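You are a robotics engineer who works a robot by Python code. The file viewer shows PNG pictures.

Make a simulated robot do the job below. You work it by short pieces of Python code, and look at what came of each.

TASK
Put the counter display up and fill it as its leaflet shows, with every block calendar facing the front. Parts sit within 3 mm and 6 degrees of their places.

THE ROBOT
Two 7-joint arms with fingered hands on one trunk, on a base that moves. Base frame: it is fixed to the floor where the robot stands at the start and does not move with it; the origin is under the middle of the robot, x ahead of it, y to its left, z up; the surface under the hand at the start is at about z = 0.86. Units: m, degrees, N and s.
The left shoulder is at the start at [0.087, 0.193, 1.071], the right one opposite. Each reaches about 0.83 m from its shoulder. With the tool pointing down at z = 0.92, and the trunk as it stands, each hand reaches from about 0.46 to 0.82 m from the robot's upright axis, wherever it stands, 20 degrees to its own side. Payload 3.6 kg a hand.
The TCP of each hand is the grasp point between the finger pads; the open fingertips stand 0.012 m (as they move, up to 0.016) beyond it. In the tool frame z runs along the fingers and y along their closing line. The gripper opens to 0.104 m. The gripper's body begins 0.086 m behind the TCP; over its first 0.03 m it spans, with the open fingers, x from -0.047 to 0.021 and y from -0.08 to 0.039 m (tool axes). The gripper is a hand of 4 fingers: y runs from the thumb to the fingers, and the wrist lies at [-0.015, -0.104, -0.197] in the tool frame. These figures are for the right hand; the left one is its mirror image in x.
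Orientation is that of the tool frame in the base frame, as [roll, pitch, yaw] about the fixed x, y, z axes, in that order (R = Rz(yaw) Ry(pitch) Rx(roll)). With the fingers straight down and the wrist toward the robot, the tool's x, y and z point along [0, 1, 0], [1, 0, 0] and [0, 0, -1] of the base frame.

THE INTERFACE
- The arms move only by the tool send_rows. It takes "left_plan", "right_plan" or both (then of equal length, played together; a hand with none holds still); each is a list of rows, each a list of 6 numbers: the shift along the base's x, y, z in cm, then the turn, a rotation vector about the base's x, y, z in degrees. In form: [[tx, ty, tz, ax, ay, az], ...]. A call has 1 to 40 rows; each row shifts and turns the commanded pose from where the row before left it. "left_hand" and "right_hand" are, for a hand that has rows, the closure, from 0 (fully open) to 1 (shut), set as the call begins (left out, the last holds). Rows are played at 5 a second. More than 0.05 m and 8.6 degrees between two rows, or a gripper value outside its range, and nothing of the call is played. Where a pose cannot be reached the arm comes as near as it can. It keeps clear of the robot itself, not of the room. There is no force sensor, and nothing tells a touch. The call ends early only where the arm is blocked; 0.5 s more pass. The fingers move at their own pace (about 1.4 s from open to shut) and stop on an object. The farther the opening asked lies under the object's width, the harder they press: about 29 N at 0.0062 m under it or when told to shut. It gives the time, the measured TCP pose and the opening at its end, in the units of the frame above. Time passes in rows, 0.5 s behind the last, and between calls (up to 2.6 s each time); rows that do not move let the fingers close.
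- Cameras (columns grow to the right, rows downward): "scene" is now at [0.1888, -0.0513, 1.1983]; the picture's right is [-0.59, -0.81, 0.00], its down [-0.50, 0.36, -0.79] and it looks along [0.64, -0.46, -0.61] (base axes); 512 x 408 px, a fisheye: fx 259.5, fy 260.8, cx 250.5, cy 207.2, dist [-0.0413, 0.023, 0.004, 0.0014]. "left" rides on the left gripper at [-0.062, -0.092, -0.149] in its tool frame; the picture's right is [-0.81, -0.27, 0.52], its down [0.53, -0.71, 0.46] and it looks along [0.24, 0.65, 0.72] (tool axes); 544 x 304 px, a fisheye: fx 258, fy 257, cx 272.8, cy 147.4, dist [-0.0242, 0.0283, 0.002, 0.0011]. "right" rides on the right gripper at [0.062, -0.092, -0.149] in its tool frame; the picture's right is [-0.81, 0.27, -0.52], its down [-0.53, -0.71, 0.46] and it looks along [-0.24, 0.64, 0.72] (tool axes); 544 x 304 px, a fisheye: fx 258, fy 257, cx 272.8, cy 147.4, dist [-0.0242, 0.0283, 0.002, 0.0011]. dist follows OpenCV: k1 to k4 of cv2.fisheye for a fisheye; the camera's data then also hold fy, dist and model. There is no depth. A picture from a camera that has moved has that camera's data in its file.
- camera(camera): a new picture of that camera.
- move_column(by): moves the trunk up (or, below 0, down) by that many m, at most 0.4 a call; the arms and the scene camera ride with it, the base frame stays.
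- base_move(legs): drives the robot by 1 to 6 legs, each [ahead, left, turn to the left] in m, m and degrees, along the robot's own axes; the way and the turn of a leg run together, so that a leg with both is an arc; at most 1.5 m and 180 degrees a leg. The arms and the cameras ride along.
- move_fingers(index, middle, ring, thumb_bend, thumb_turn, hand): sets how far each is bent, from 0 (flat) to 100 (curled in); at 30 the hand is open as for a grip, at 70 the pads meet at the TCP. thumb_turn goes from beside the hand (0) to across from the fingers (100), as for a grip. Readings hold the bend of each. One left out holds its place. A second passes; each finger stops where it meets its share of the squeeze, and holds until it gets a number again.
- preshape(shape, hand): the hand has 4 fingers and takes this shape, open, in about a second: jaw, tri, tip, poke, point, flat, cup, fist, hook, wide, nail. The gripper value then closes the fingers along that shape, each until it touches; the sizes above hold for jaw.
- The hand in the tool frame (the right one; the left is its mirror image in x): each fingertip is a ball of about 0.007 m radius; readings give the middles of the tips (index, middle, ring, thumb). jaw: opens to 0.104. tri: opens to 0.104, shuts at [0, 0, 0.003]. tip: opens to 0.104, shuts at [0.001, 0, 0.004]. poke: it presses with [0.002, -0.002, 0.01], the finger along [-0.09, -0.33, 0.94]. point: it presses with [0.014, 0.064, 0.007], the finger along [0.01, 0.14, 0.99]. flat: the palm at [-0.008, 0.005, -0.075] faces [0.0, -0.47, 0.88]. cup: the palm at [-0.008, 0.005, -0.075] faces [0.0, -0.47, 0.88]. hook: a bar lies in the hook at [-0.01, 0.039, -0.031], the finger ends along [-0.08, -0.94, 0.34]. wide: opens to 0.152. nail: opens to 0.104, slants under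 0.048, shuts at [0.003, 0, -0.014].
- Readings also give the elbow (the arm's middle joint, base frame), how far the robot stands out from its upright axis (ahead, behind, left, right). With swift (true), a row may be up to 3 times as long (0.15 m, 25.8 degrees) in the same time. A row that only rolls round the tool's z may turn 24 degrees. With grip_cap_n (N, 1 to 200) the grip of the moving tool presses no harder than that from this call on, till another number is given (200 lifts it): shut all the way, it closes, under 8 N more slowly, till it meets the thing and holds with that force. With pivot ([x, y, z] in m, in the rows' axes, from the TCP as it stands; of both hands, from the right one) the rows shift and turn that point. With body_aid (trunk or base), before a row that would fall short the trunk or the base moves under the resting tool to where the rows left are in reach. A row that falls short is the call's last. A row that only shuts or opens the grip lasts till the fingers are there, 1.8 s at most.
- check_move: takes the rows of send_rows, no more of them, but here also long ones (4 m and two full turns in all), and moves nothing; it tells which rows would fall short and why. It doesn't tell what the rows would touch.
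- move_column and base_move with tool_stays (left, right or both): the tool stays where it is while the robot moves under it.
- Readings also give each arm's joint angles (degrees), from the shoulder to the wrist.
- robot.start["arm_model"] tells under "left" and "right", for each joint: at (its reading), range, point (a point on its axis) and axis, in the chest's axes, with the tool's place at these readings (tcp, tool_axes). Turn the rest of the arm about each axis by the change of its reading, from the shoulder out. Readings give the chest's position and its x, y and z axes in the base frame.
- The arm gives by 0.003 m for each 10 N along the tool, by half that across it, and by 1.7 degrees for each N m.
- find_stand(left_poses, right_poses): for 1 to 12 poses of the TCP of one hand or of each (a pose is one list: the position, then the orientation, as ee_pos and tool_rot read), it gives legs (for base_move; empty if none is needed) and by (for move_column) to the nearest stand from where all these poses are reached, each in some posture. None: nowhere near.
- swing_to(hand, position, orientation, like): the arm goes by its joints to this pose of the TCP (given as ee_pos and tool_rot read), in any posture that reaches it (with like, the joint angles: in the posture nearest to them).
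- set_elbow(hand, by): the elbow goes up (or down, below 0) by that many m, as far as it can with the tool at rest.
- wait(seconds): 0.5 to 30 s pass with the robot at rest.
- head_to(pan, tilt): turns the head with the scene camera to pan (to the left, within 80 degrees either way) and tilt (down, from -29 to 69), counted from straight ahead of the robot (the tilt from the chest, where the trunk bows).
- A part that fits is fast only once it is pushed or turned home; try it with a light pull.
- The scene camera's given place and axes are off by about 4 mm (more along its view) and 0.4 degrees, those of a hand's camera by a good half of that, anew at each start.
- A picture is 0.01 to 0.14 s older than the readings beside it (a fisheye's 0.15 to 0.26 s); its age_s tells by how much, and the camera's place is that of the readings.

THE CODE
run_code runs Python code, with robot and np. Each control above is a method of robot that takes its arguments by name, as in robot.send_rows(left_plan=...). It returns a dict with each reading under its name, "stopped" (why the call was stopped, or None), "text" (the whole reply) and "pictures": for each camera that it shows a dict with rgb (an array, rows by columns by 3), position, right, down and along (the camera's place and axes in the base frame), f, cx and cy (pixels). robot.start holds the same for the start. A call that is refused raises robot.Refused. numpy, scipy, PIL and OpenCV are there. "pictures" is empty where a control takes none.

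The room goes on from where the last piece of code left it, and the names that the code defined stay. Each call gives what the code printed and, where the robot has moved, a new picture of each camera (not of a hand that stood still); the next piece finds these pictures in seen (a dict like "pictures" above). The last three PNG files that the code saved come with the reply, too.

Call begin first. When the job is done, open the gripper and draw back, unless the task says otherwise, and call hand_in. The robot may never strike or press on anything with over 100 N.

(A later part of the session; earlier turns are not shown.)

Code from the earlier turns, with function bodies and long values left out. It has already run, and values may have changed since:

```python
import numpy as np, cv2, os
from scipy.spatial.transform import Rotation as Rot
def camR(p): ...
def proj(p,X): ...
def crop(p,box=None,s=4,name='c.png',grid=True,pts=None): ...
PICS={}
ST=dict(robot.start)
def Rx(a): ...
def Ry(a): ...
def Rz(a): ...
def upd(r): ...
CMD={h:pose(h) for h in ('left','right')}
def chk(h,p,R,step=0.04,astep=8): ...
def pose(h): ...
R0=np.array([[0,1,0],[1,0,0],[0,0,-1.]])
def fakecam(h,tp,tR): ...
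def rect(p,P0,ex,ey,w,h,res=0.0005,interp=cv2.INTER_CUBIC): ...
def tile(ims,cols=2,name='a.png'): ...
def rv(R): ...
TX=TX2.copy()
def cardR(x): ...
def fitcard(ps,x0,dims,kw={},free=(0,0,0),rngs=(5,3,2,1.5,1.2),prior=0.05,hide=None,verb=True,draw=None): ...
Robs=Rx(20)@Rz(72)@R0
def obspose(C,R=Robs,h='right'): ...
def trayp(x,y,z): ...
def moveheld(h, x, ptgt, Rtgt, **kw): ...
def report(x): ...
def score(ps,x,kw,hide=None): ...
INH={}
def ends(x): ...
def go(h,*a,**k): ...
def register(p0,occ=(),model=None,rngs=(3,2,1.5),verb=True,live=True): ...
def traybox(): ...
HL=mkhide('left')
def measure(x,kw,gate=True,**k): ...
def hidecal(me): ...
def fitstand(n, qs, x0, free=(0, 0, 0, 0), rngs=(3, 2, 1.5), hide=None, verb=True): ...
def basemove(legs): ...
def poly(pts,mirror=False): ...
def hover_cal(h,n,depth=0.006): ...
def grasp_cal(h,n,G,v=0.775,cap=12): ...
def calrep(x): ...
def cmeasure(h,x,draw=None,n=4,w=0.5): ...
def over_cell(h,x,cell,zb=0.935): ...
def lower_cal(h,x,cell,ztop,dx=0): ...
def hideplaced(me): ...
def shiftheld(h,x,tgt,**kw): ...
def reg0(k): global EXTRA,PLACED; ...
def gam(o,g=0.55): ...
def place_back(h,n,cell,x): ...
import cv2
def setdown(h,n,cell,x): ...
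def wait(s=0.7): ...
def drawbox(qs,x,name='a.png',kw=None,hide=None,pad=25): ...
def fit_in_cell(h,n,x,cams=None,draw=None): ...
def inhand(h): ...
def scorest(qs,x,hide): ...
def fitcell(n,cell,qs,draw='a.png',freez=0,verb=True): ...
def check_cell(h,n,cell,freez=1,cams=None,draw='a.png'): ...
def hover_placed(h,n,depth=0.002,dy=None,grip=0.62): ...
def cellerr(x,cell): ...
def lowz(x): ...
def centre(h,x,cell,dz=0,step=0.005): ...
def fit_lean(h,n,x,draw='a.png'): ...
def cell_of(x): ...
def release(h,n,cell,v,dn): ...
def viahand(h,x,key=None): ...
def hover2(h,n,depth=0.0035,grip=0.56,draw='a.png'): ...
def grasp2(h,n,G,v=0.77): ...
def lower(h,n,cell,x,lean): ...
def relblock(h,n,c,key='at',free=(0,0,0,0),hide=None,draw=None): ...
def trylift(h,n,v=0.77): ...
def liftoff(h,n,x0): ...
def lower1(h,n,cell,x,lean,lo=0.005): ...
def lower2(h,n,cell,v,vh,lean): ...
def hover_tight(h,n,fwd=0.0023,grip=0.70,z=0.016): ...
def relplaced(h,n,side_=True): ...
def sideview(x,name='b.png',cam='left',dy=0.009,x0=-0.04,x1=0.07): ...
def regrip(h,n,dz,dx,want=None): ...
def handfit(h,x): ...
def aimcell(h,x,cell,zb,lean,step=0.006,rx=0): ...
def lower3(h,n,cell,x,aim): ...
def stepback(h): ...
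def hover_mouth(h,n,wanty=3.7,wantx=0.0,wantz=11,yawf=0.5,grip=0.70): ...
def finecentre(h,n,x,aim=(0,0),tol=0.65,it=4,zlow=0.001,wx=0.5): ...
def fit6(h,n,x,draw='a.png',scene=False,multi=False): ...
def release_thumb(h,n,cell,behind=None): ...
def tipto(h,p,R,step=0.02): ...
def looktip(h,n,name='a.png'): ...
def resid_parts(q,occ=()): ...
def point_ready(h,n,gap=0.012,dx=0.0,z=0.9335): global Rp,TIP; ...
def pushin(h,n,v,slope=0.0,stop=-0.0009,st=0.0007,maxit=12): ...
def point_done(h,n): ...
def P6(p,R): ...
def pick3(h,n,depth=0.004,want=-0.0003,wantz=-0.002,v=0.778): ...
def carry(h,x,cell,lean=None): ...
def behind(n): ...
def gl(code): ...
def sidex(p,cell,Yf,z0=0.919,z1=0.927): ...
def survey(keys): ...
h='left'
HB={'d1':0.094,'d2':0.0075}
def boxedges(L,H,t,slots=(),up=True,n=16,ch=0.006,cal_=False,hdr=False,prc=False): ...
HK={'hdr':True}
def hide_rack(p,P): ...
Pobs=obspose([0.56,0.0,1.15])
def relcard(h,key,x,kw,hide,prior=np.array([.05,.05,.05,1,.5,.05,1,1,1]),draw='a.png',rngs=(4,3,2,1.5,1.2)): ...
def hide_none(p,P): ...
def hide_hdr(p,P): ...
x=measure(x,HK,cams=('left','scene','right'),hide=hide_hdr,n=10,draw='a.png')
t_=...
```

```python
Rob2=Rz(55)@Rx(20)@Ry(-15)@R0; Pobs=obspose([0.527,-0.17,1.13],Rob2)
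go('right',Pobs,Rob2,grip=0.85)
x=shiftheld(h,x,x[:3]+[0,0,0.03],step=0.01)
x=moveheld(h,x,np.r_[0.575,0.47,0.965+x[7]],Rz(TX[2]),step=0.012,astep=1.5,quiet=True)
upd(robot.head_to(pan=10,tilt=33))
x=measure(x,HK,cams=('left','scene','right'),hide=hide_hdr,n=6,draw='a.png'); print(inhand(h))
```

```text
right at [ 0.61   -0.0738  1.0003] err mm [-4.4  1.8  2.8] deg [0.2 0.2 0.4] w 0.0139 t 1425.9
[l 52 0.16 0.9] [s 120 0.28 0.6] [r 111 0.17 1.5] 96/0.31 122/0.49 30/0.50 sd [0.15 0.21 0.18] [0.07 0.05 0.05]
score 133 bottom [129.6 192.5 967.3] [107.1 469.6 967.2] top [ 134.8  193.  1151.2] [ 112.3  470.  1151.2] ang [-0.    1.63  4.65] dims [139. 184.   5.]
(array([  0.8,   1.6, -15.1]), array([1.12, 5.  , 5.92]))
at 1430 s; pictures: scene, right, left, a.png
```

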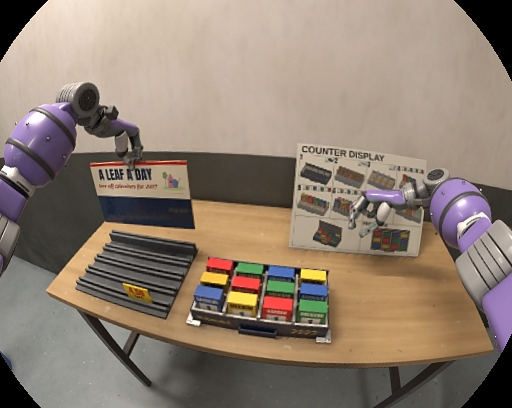

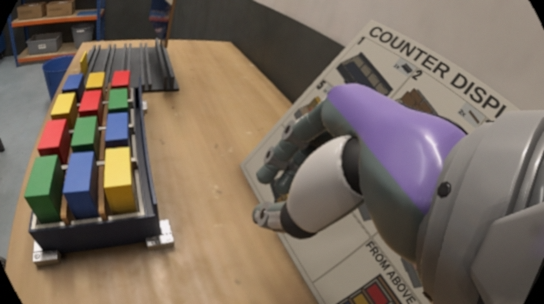

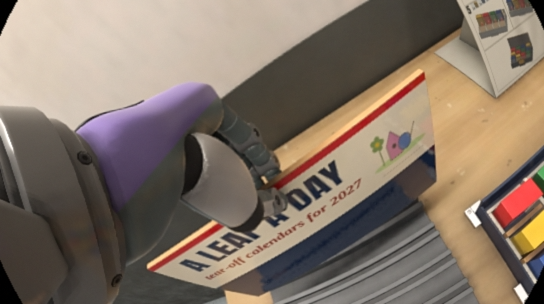

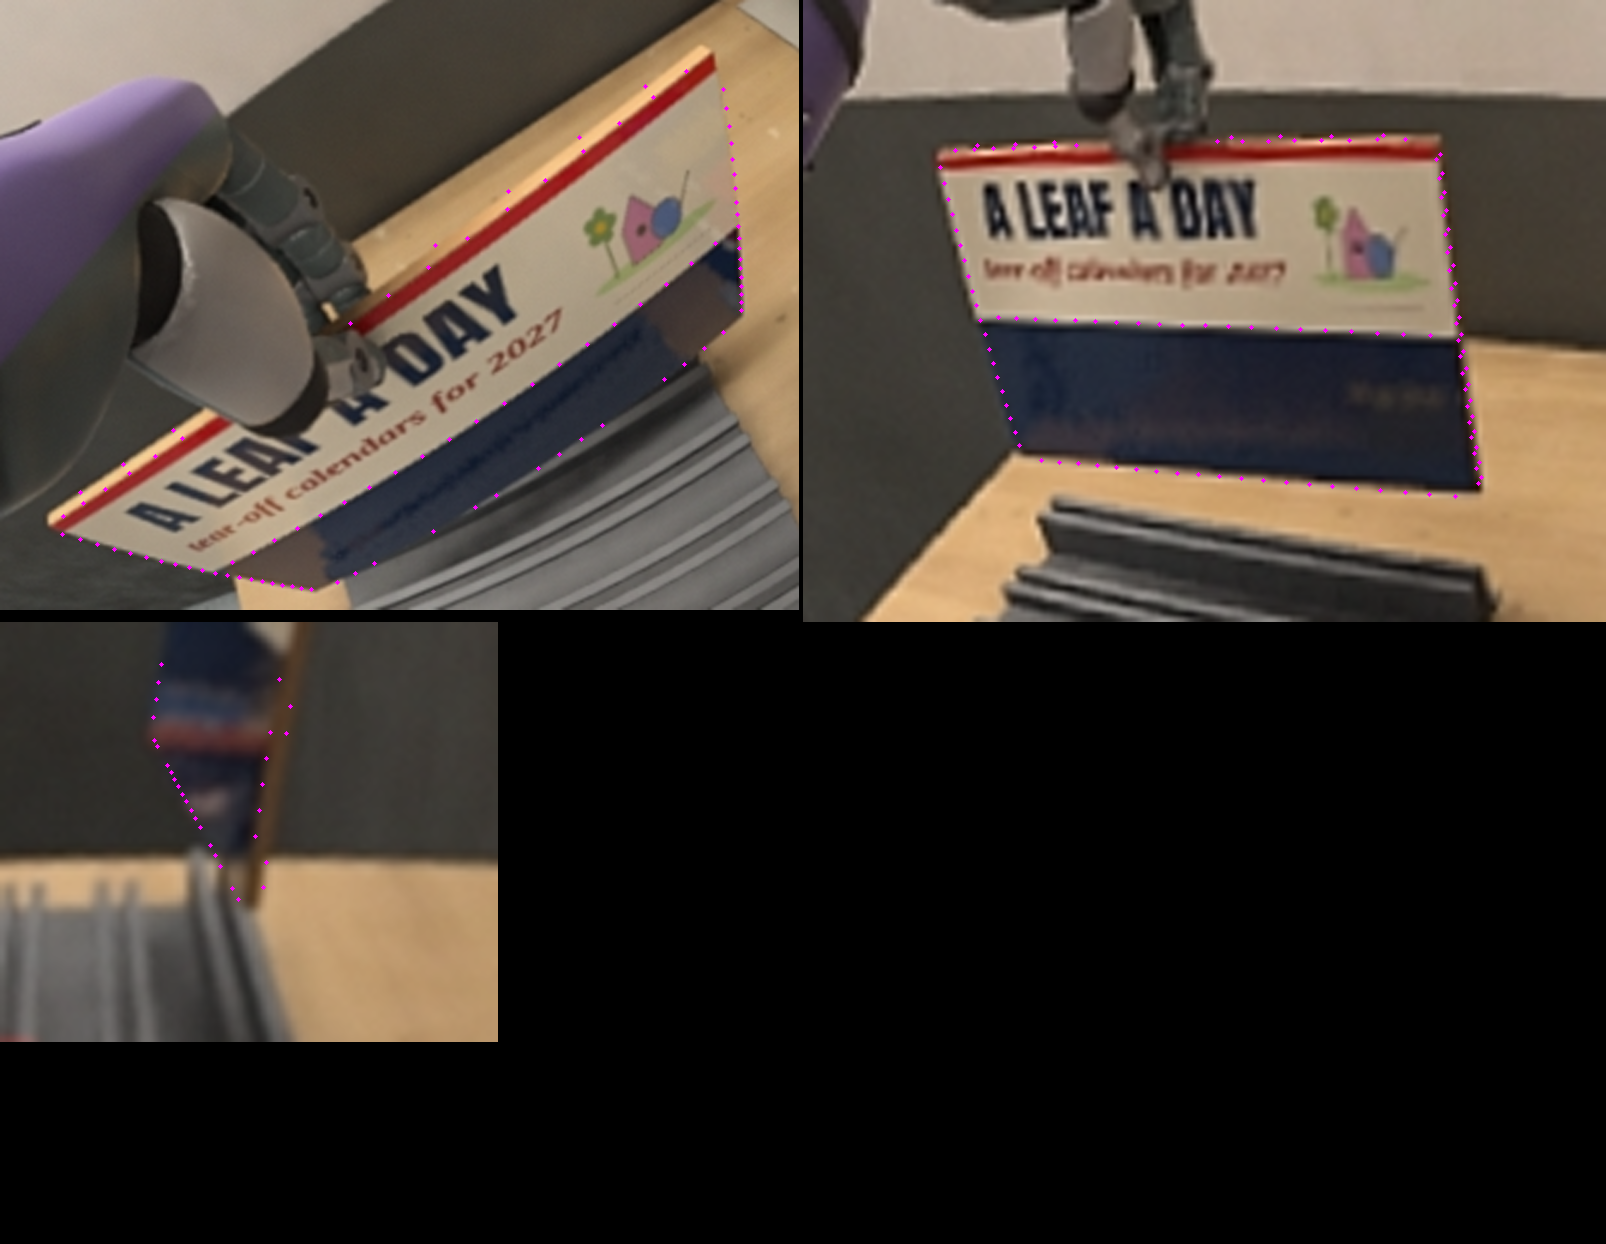

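```python
print(ST['left_fingertips'],ST['left_gripper_width'],ST['left_bend'])
x=measure(x,HK,cams=('left','scene','right'),hide=hide_hdr,n=3,draw=None,w=2); print(inhand(h))
print(ST['left_fingertips'],ST['left_gripper_width'],ST['left_bend'])
x=moveheld(h,x,np.r_[0.565,0.45,0.965+x[7]],Rz(TX[2]),step=0.008,astep=1.0,quiet=True)
x=measure(x,HK,cams=('left','scene','right'),hide=hide_hdr,n=4,draw=None,w=1); print(inhand(h))
print(ST['left_fingertips'],ST['left_gripper_width'],ST['left_bend'])
```

```text
[[-0.0066, 0.0105, 0.0032], [0.0099, 0.0089, 0.0031], [0.0249, -0.0046, -0.0651], [0.0003, -0.0048, 0.0012]] 0.0068 [69.0, 70.0, 100.0, 69.0, 100.0]
[l 52 0.15 1.0] [s 120 0.29 0.6] [r 111 0.20 1.5] 94/0.29 122/0.49 28/0.42 sd [0.16 0.21 0.19] [0.07 0.05 0.05]
score 129 bottom [128.  192.6 967.5] [108.2 469.9 967.5] top [ 133.2  193.  1151.4] [ 113.5  470.3 1151.4] ang [0.   1.63 4.08] dims [139. 184.   5.]
(array([  0.8,   1.4, -15.4]), array([1.12, 5.  , 5.33]))
[[-0.0066, 0.0105, 0.0032], [0.0099, 0.0089, 0.0031], [0.0249, -0.0046, -0.0651], [0.0003, -0.0048, 0.0012]] 0.0069 [69.0, 70.0, 100.0, 68.0, 100.0]
[l 68 0.14 1.7] [s 120 0.24 0.4] [r 111 0.19 1.4] 102/0.41 112/0.56 39/0.55 sd [0.16 0.19 0.18] [0.07 0.06 0.05]
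score 122 bottom [114.8 174.6 964.6] [114.7 452.6 963.6] top [ 115.7  175.3 1148.6] [ 115.6  453.3 1147.5] ang [-0.21  0.27  0.03] dims [139. 184.   5.]
(array([  1.2,   1.9, -14.7]), array([1.11, 5.19, 5.35]))
[[-0.0066, 0.0105, 0.0032], [0.0099, 0.0089, 0.0031], [0.0249, -0.0046, -0.0651], [0.0003, -0.0048, 0.0012]] 0.0069 [69.0, 70.0, 100.0, 68.0, 100.0]
at 1434 s; pictures: scene, left
```

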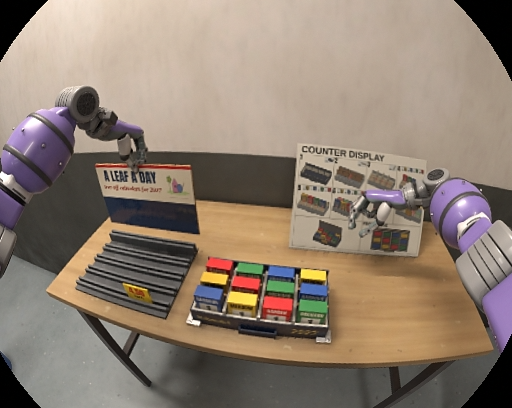

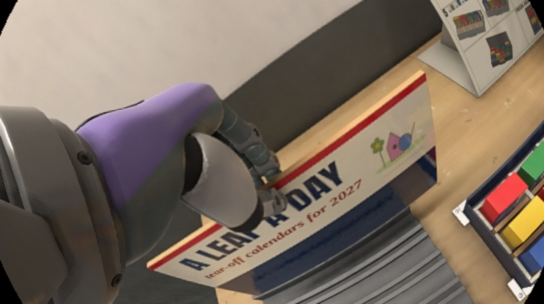

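```python
x=moveheld(h,x,trayp(0.085,0.0,0.962+x[7]),Rz(TX[2]),step=0.012,astep=1.0,quiet=True)
upd(robot.head_to(pan=3,tilt=30))
hide_hdr=HL
x=measure(x,HK,cams=('left','scene','right'),hide=hide_hdr,n=6,draw='a.png',w=1); print(inhand(h))
print(ST['left_fingertips'],ST['left_gripper_width'],ST['left_bend'])
```

```text
[l 70 0.21 1.1] [s 121 0.36 1.1] [r 112 0.20 1.7] 96/0.29 96/1.08 73/0.62 sd [0.1  0.19 0.14] [0.08 0.04 0.03]
score 109 bottom [  84.5 -139.2  957.4] [ 86.5 138.8 960.4] top [  84.7 -141.2 1141.4] [  86.7  136.8 1144.4] ang [ 0.62  0.09 -0.41] dims [139. 184.   5.]
(array([  0.6,   3.2, -13.4]), array([1.54, 5.36, 4.79]))
[[-0.0066, 0.0105, 0.0032], [0.0099, 0.0089, 0.0031], [0.0249, -0.0046, -0.0651], [0.0015, -0.0045, 0.0016]] 0.0062 [69.0, 70.0, 100.0, 69.0, 100.0]
at 1442 s; pictures: scene, left, a.png
```

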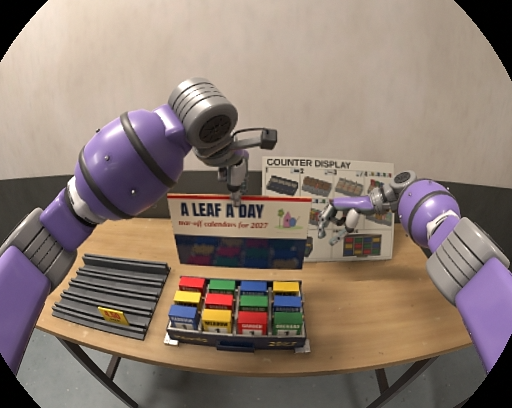

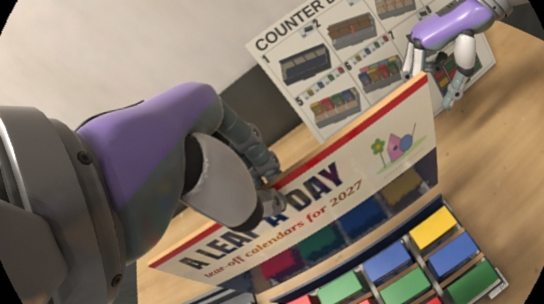

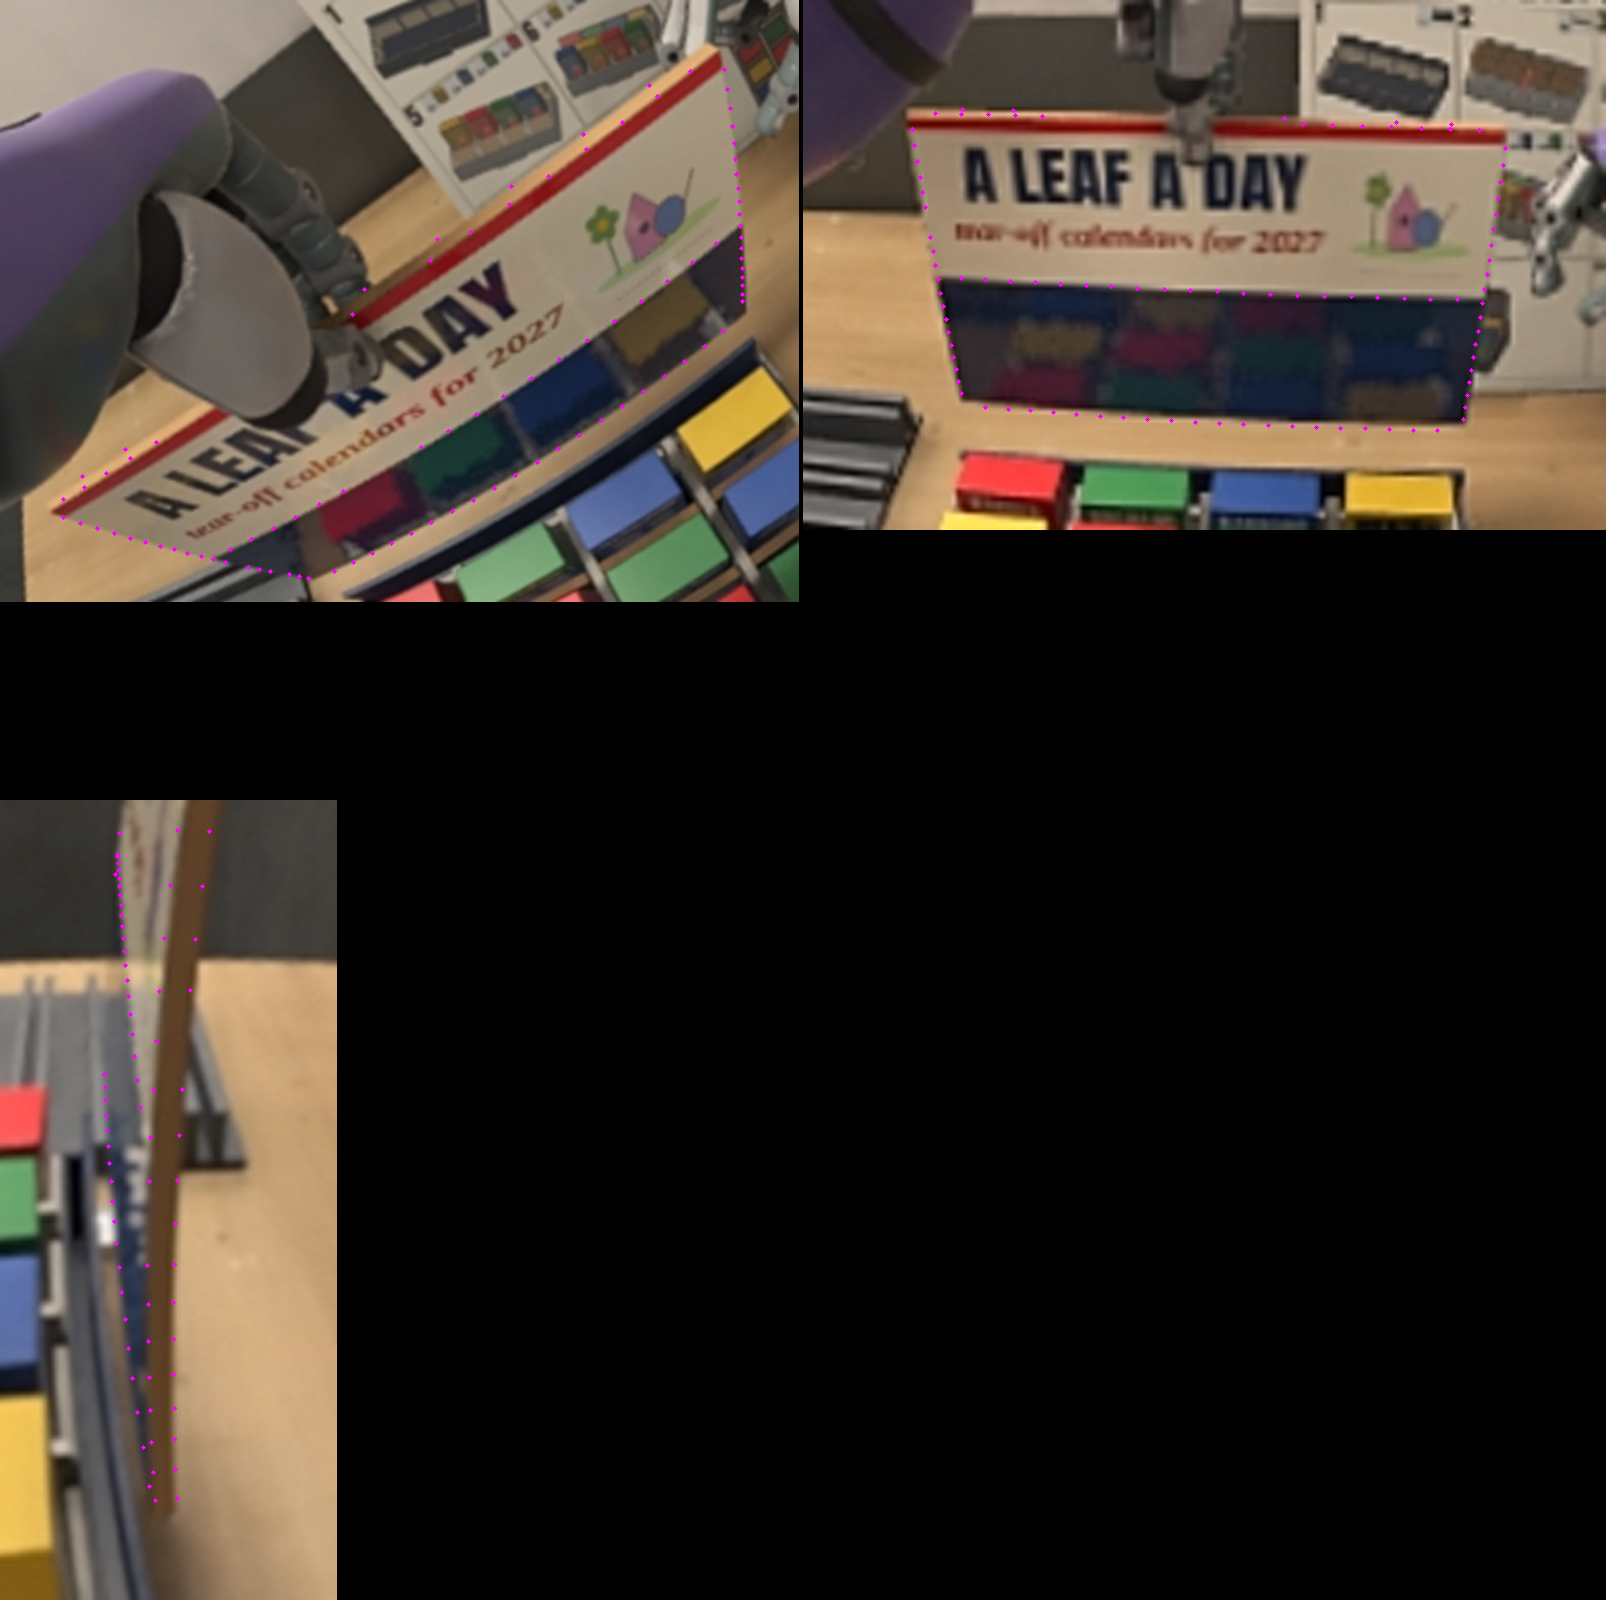

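```python
qs=[register('m_'+c,[x],verb=False) for c in ('left','scene','right')]
for H_ in (0.180,0.182):
  for d1 in (0.092,0.0935,0.095):
    HB['d1']=d1; x1=x.copy(); x1[7]=H_
    x1=fitcard(qs,x1,x1[6:],HK,free=(1,1,1),hide=HL,rngs=(3,2,1.5,1.2),verb=False); print(H_,d1,'d1 eff %.4f'%(d1*x1[7]/H_),'score %.0f'%score(qs,x1,HK,HL),end=' '); report(x1)
```

```text
0.18 0.092 d1 eff 0.0913 score 170 bottom [  83.4 -140.9  961.9] [ 86.6 140.  961.9] top [  86.  -140.9 1140.5] [  89.2  140.  1140.6] ang [ 0.02  0.84 -0.66] dims [140.5 178.7   5.8]
0.18 0.0935 d1 eff 0.0927 score 170 bottom [  83.3 -140.8  962.1] [ 86.7 140.2 962.2] top [  86.1 -140.9 1140.5] [  89.5  140.1 1140.6] ang [ 0.02  0.88 -0.69] dims [140.5 178.4   5.9]
0.18 0.095 d1 eff 0.0938 score 142 bottom [  83.3 -140.9  962.7] [ 86.8 140.5 962.7] top [  86.3 -141.  1140.4] [  89.8  140.4 1140.3] ang [-0.    0.96 -0.71] dims [140.7 177.7   5.8]
0.182 0.092 d1 eff 0.0906 score 169 bottom [  83.4 -140.9  961.4] [ 86.7 140.  961.5] top [  85.9 -141.  1140.6] [  89.1  139.9 1140.6] ang [ 0.01  0.79 -0.66] dims [140.4 179.2   5.7]
0.182 0.0935 d1 eff 0.0917 score 169 bottom [  83.4 -140.8  962. ] [ 86.6 140.1 962.1] top [  86.  -140.9 1140.5] [  89.3  140.  1140.6] ang [ 0.02  0.86 -0.67] dims [140.5 178.5   5.8]
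0.182 0.095 d1 eff 0.0930 score 146 bottom [  83.3 -140.8  962.2] [ 86.8 140.3 962.3] top [  86.1 -140.9 1140.4] [  89.6  140.2 1140.5] ang [ 0.02  0.9  -0.7 ] dims [140.6 178.3   5.9]
at 1442 s; pictures: none, as the robot has not moved
```

```python
HB['d1']=0.092; x[6:]=[0.1402,0.179,0.0056]; x=fitcard(qs,x1,x[6:],HK,hide=HL,rngs=(2,1.5,1.2)); report(x)
C=camR(qs[0]); INH[h]=(C.T@(x[:3]-qs[0]['position']),C.T@cardR(x))
def ltop(q,z,x0,x1,y0,y1,res=0.00005,g=0.5):
    R=Rz(TX[2]); o=np.ascontiguousarray(gam(rect(q,trayp(x1,y1,z),-R[:,1],-R[:,0],y1-y0,x1-x0,res),g))
    for k in range(int(np.ceil(y0/0.005)),int(y1/0.005)+1):
        u=int((y1-k*0.005)/res); cv2.line(o,(u,0),(u,9),(255,255,0),1); cv2.putText(o,str(k*5),(u-12,21),0,0.38,(255,255,0),1)
    for k in range(int(np.ceil(x0/0.005)),int(x1/0.005)+1):
        v=int((x1-k*0.005)/res); cv2.line(o,(0,v),(9,v),(255,255,0),1); cv2.putText(o,str(k*5),(11,v+4),0,0.38,(255,255,0),1)
    return o
qsv=[register(PICS[k],[],live=False,verb=False) for k in ('sv3','sv4','svl')]
ims=[ltop(qs[2],0.9085,0.055,0.085,-0.152,-0.125),ltop(qsv[0],0.9085,0.055,0.085,-0.152,-0.125),ltop(qsv[1],0.9085,0.055,0.085,-0.152,-0.125),
     ltop(qs[2],0.9085,0.055,0.085,0.125,0.152),ltop(qsv[0],0.9085,0.055,0.085,0.125,0.152),ltop(qsv[2],0.9085,0.055,0.085,0.125,0.152)]
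tile(ims,cols=3,name='a.png')
crop(gam(PICS['m_right']['rgb'],0.6),(90,60,200,260),s=6,name='b.png');
```

```text
98/0.23 94/0.40 75/0.28 sd [0.08 0.13 0.11] [0.06 0.03 0.02]
bottom [  83.5 -140.7  961.7] [ 86.4 139.7 962.1] top [  85.9 -141.  1140.7] [  88.8  139.4 1141. ] ang [ 0.08  0.77 -0.61] dims [140.2 179.    5.6]
at 1442 s; pictures: a.png, b.png
```

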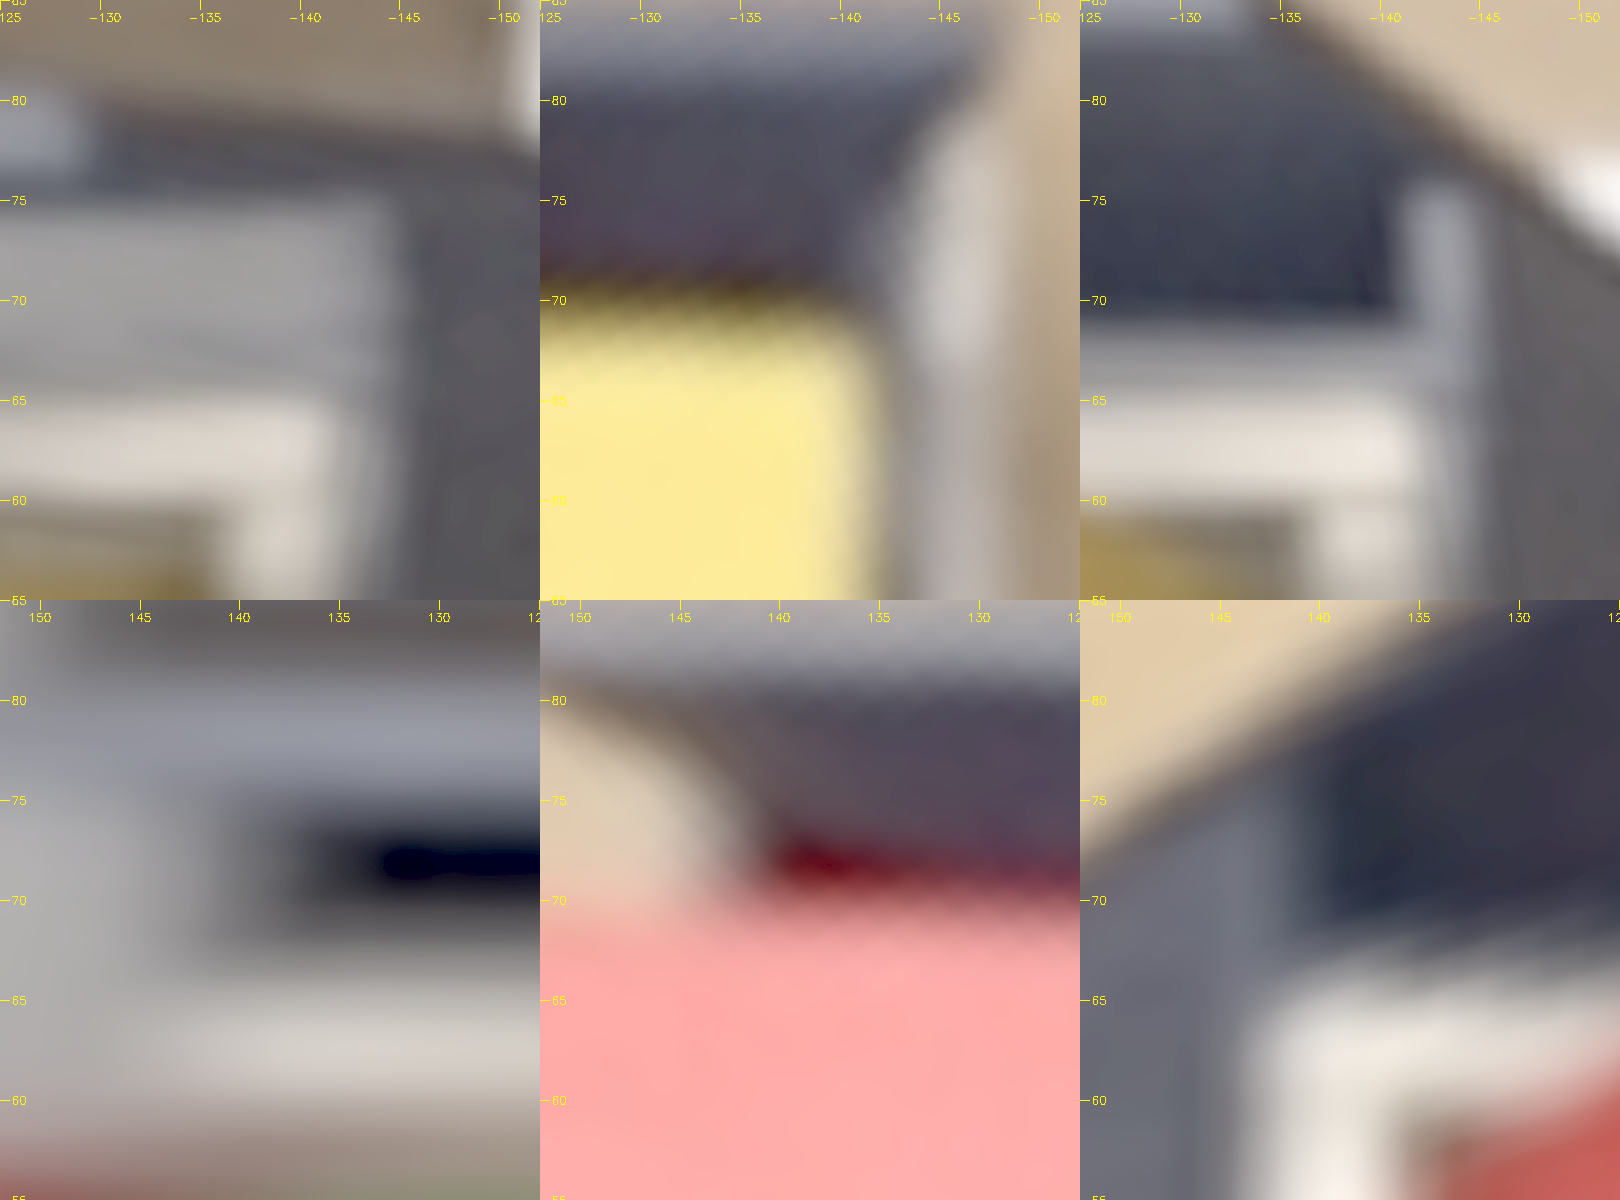

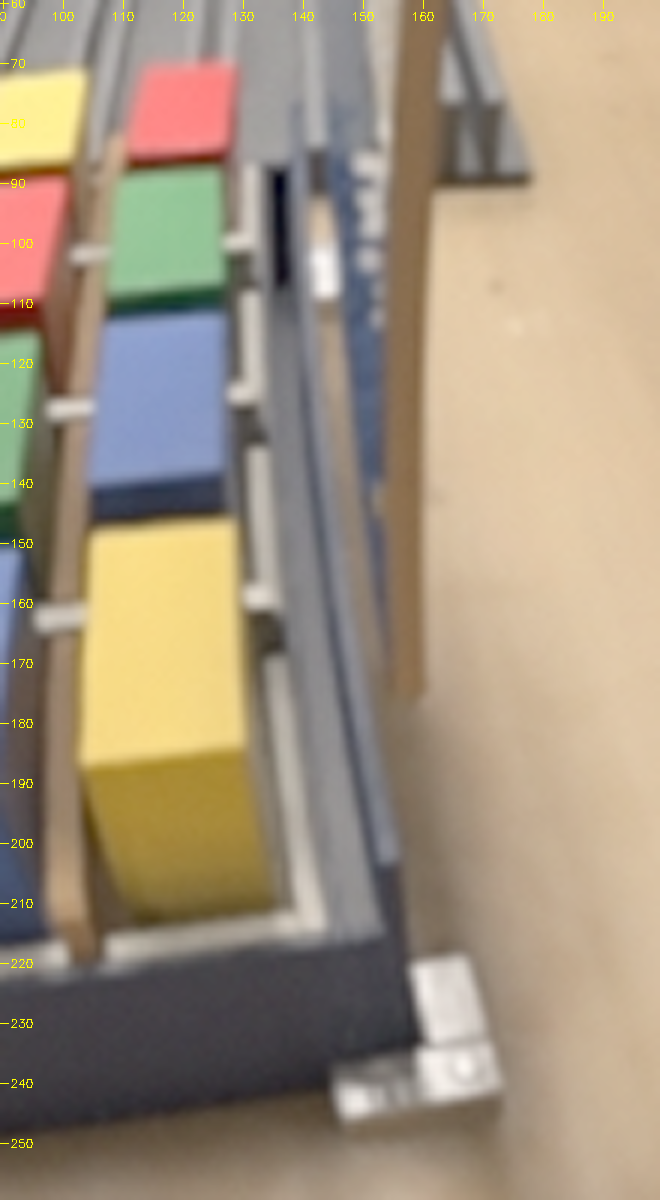

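```python
def hto(x,tx,ty,zb,ry=-0.7,rx=0,yaw=0,step=0.004,astep=0.5):
    R=Rz(TX[2]+yaw)@Rot.from_rotvec(np.radians([rx,ry,0])).as_matrix()
    return moveheld(h,x,trayp(tx,ty,zb)+R@[0,0,x[7]],R,step=step,astep=astep,quiet=True)
def hm(x,draw=None,n=3,w=0.8,kw=None):
    x=measure(x,kw or HK,cams=('left','scene','right'),hide=HL,n=n,draw=draw,w=w); print('   ',inhand(h),np.round((pose(h)[0]-CMD[h][0])*1000,1)); return x
x=hto(x,0.069,0,0.955); x=hm(x)
x=hto(x,0.069,0,0.940); x=hm(x,'a.png')
```

```text
[l 82 0.16 1.0] [s 125 0.26 0.8] [r 77 0.18 1.8] 99/0.47 98/0.42 26/0.56 sd [0.1  0.14 0.13] [0.06 0.06 0.04]
score 118 bottom [  68.5 -138.5  955.8] [ 68.9 141.9 957. ] top [  66.7 -139.3 1134.8] [  67.1  141.1 1136. ] ang [ 0.24 -0.58 -0.08] dims [140.2 179.    5.6]
    (array([  2.1,   4.6, -11.1]), array([1.02, 6.33, 4.64])) [-2.6  0.4 -0.5]
[l 83 0.16 0.8] [s 125 0.30 0.8] [r 69 0.16 1.9] 88/0.31 88/0.35 31/0.58 sd [0.1  0.15 0.12] [0.06 0.06 0.04]
score 124 bottom [  67.6 -139.8  938.8] [ 68.3 140.6 940. ] top [  66.  -140.6 1117.8] [  66.7  139.8 1119. ] ang [ 0.25 -0.52 -0.14] dims [140.2 179.    5.6]
    (array([  2.1,   4.6, -10.9]), array([0.97, 6.35, 4.62])) [-2.6  0.6 -1.5]
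at 1447 s; pictures: scene, left, a.png
```

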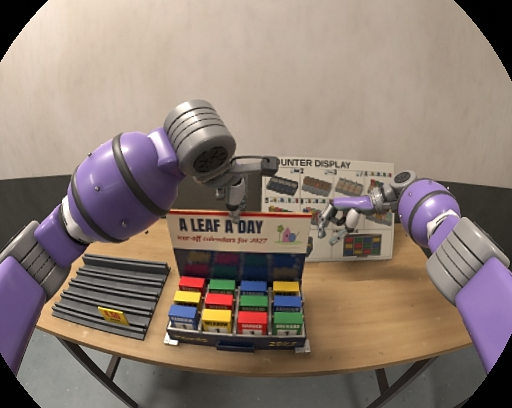

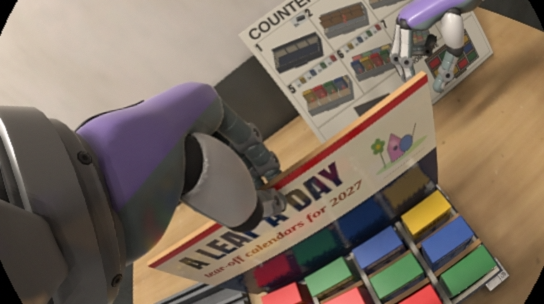

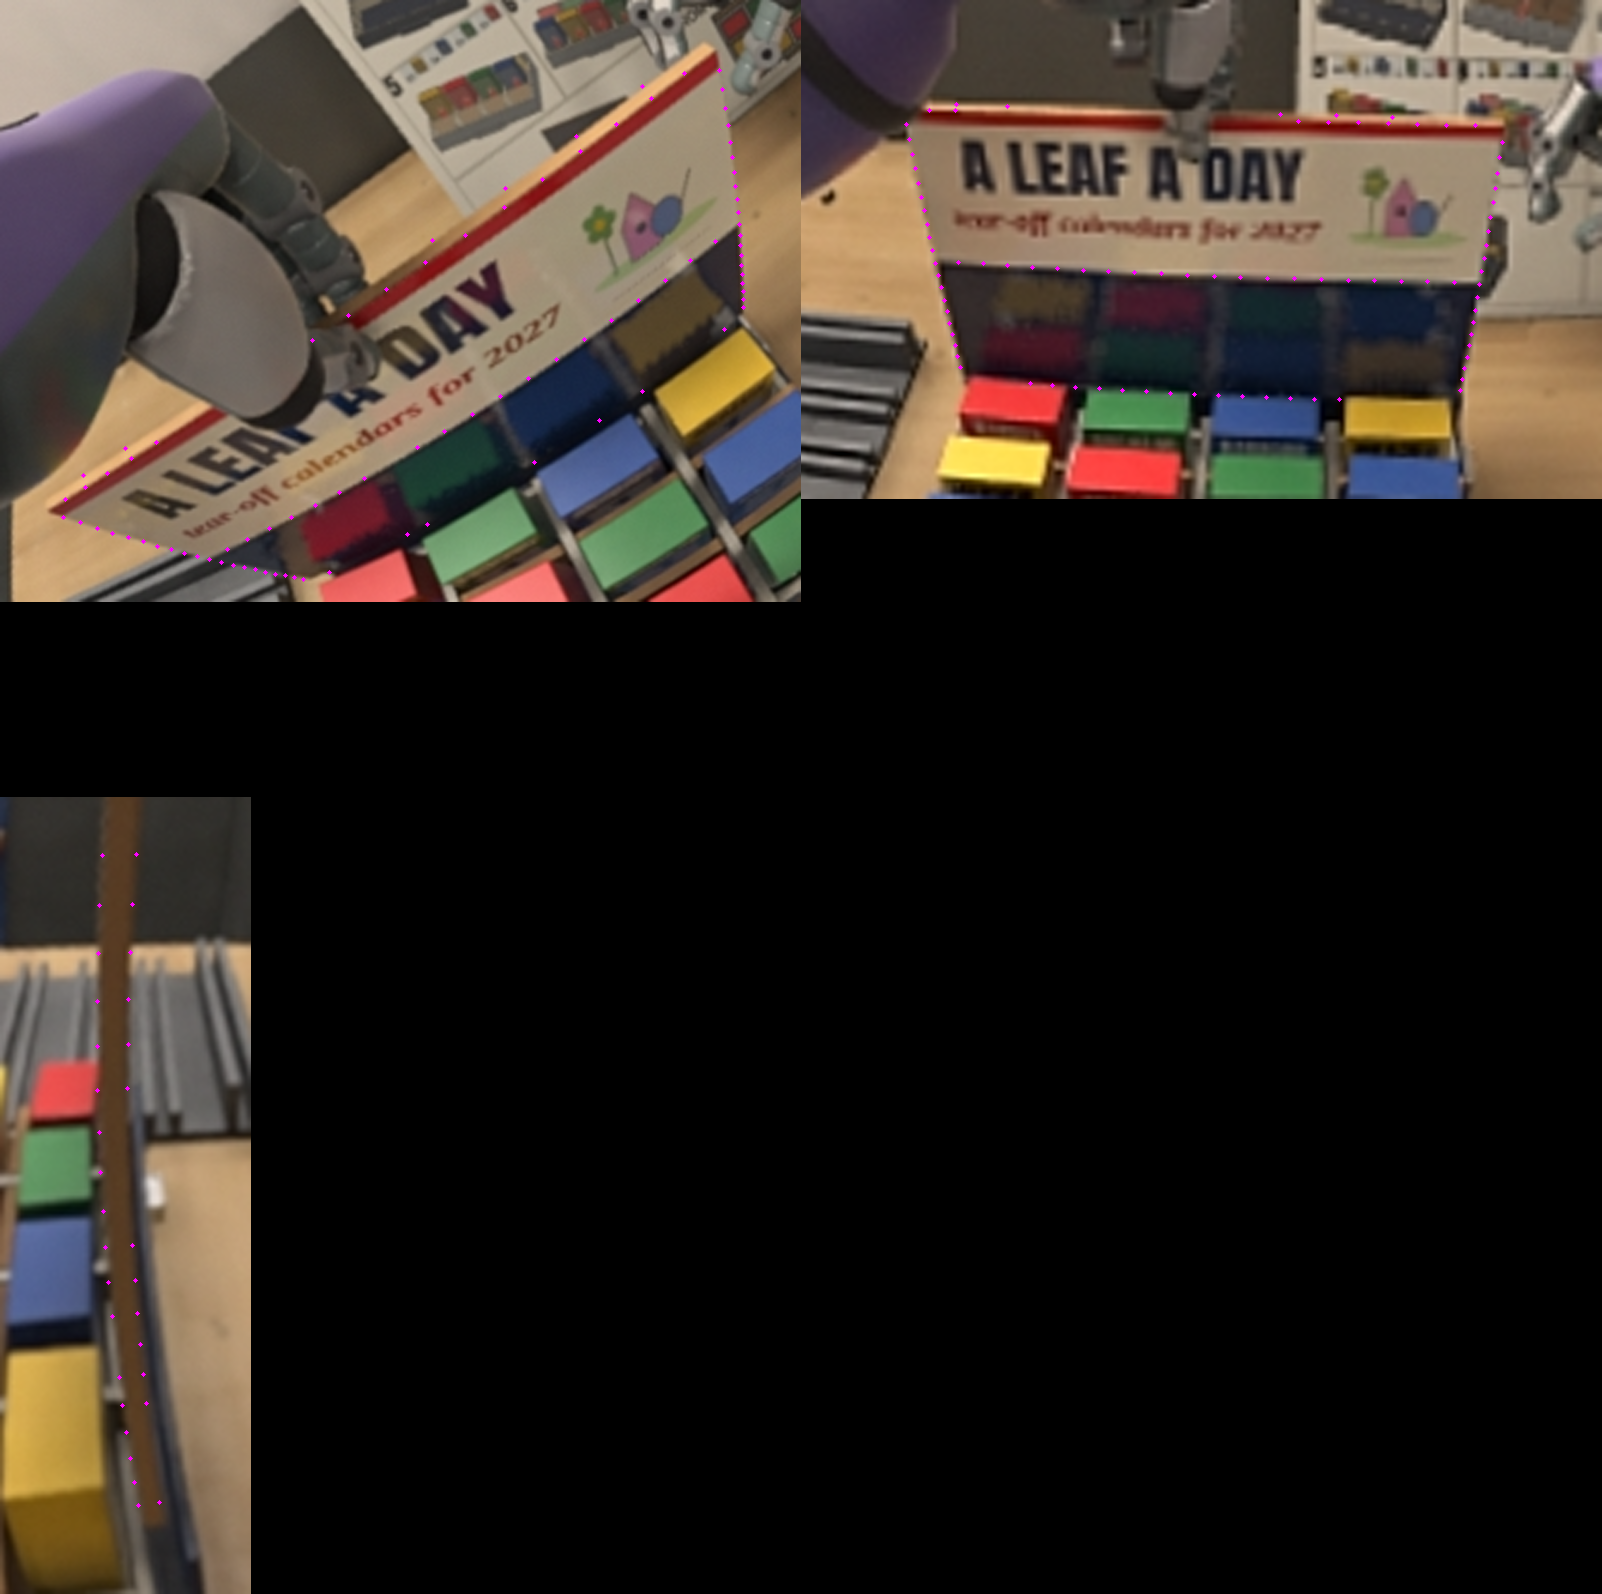

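```python
x=hto(x,0.0699,0,0.934,step=0.003); x=hm(x)
b=ends(x); assert np.all(np.abs(b[:,0]-0.0699)<0.0016),b
x=shiftheld(h,x,x[:3]+[0,0,-0.017],step=0.003); x=hm(x)
crop(gam(PICS['m_right']['rgb'],0.6),(100,120,190,250),s=8,name='b.png');
```

```text
[l 77 0.14 0.8] [s 124 0.32 0.9] [r 76 0.17 2.0] 96/0.32 79/0.43 28/0.50 sd [0.09 0.13 0.12] [0.05 0.04 0.03]
score 117 bottom [  70.  -140.5  934.7] [ 71.1 139.9 933.1] top [  67.7 -139.5 1113.7] [  68.7  140.9 1112. ] ang [-0.33 -0.76 -0.21] dims [140.2 179.    5.6]
    (array([  2.3,   4.5, -11.2]), array([0.94, 6.16, 4.53])) [-1.9  0.2 -1.4]
[l 79 0.14 0.6] [s 124 0.31 0.6] [r 71 0.15 2.2] 78/0.24 76/0.39 37/0.31 sd [0.09 0.14 0.12] [0.06 0.05 0.03]
score 115 bottom [  68.9 -140.6  917.8] [ 70.5 139.8 916.5] top [  67.8 -139.8 1096.7] [  69.5  140.6 1095.5] ang [-0.25 -0.34 -0.34] dims [140.2 179.    5.6]
    (array([  2.3,   4.7, -10.9]), array([1.  , 6.58, 4.4 ])) [-2.1  0.5 -1.4]
at 1451 s; pictures: scene, left, b.png
```

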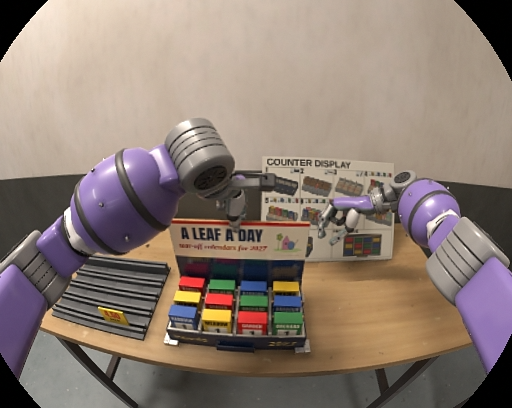

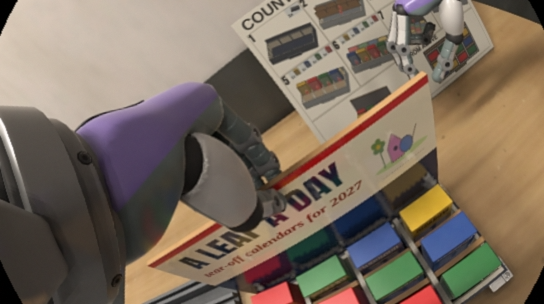

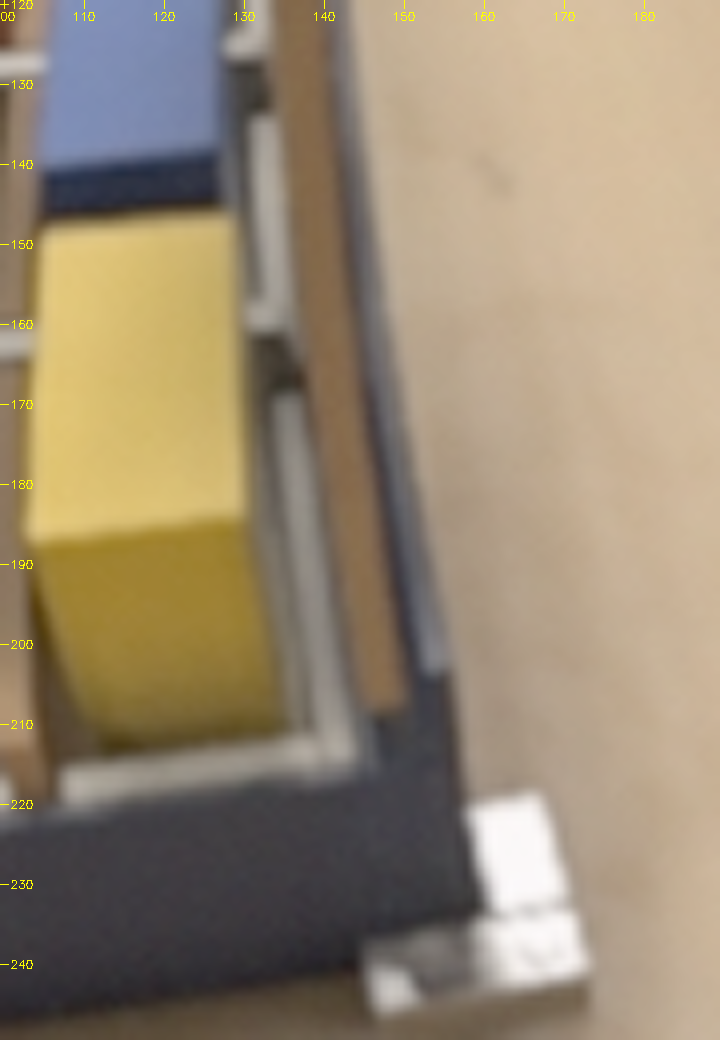

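```python
x=hto(x,0.0735,0.0,0.9125,ry=-0.6,step=0.0012,astep=0.2); x=hm(x,'a.png')
crop(gam(PICS['m_right']['rgb'],0.6),(100,150,190,250),s=8,name='b.png');
```

```text
[l 70 0.13 0.8] [s 123 0.32 0.5] [r 109 0.18 1.7] 78/0.33 72/0.56 43/0.47 sd [0.09 0.16 0.12] [0.06 0.06 0.04]
score 99 bottom [  72.2 -141.3  912.7] [ 71.3 139.1 912.2] top [  72.2 -141.  1091.7] [  71.3  139.4 1091.2] ang [-0.1   0.01  0.18] dims [140.2 179.    5.6]
    (array([  2. ,   5. , -10.8]), array([1.09, 7.34, 4.43])) [-2.7 -0.1 -1.4]
at 1453 s; pictures: scene, left, a.png, b.png
```

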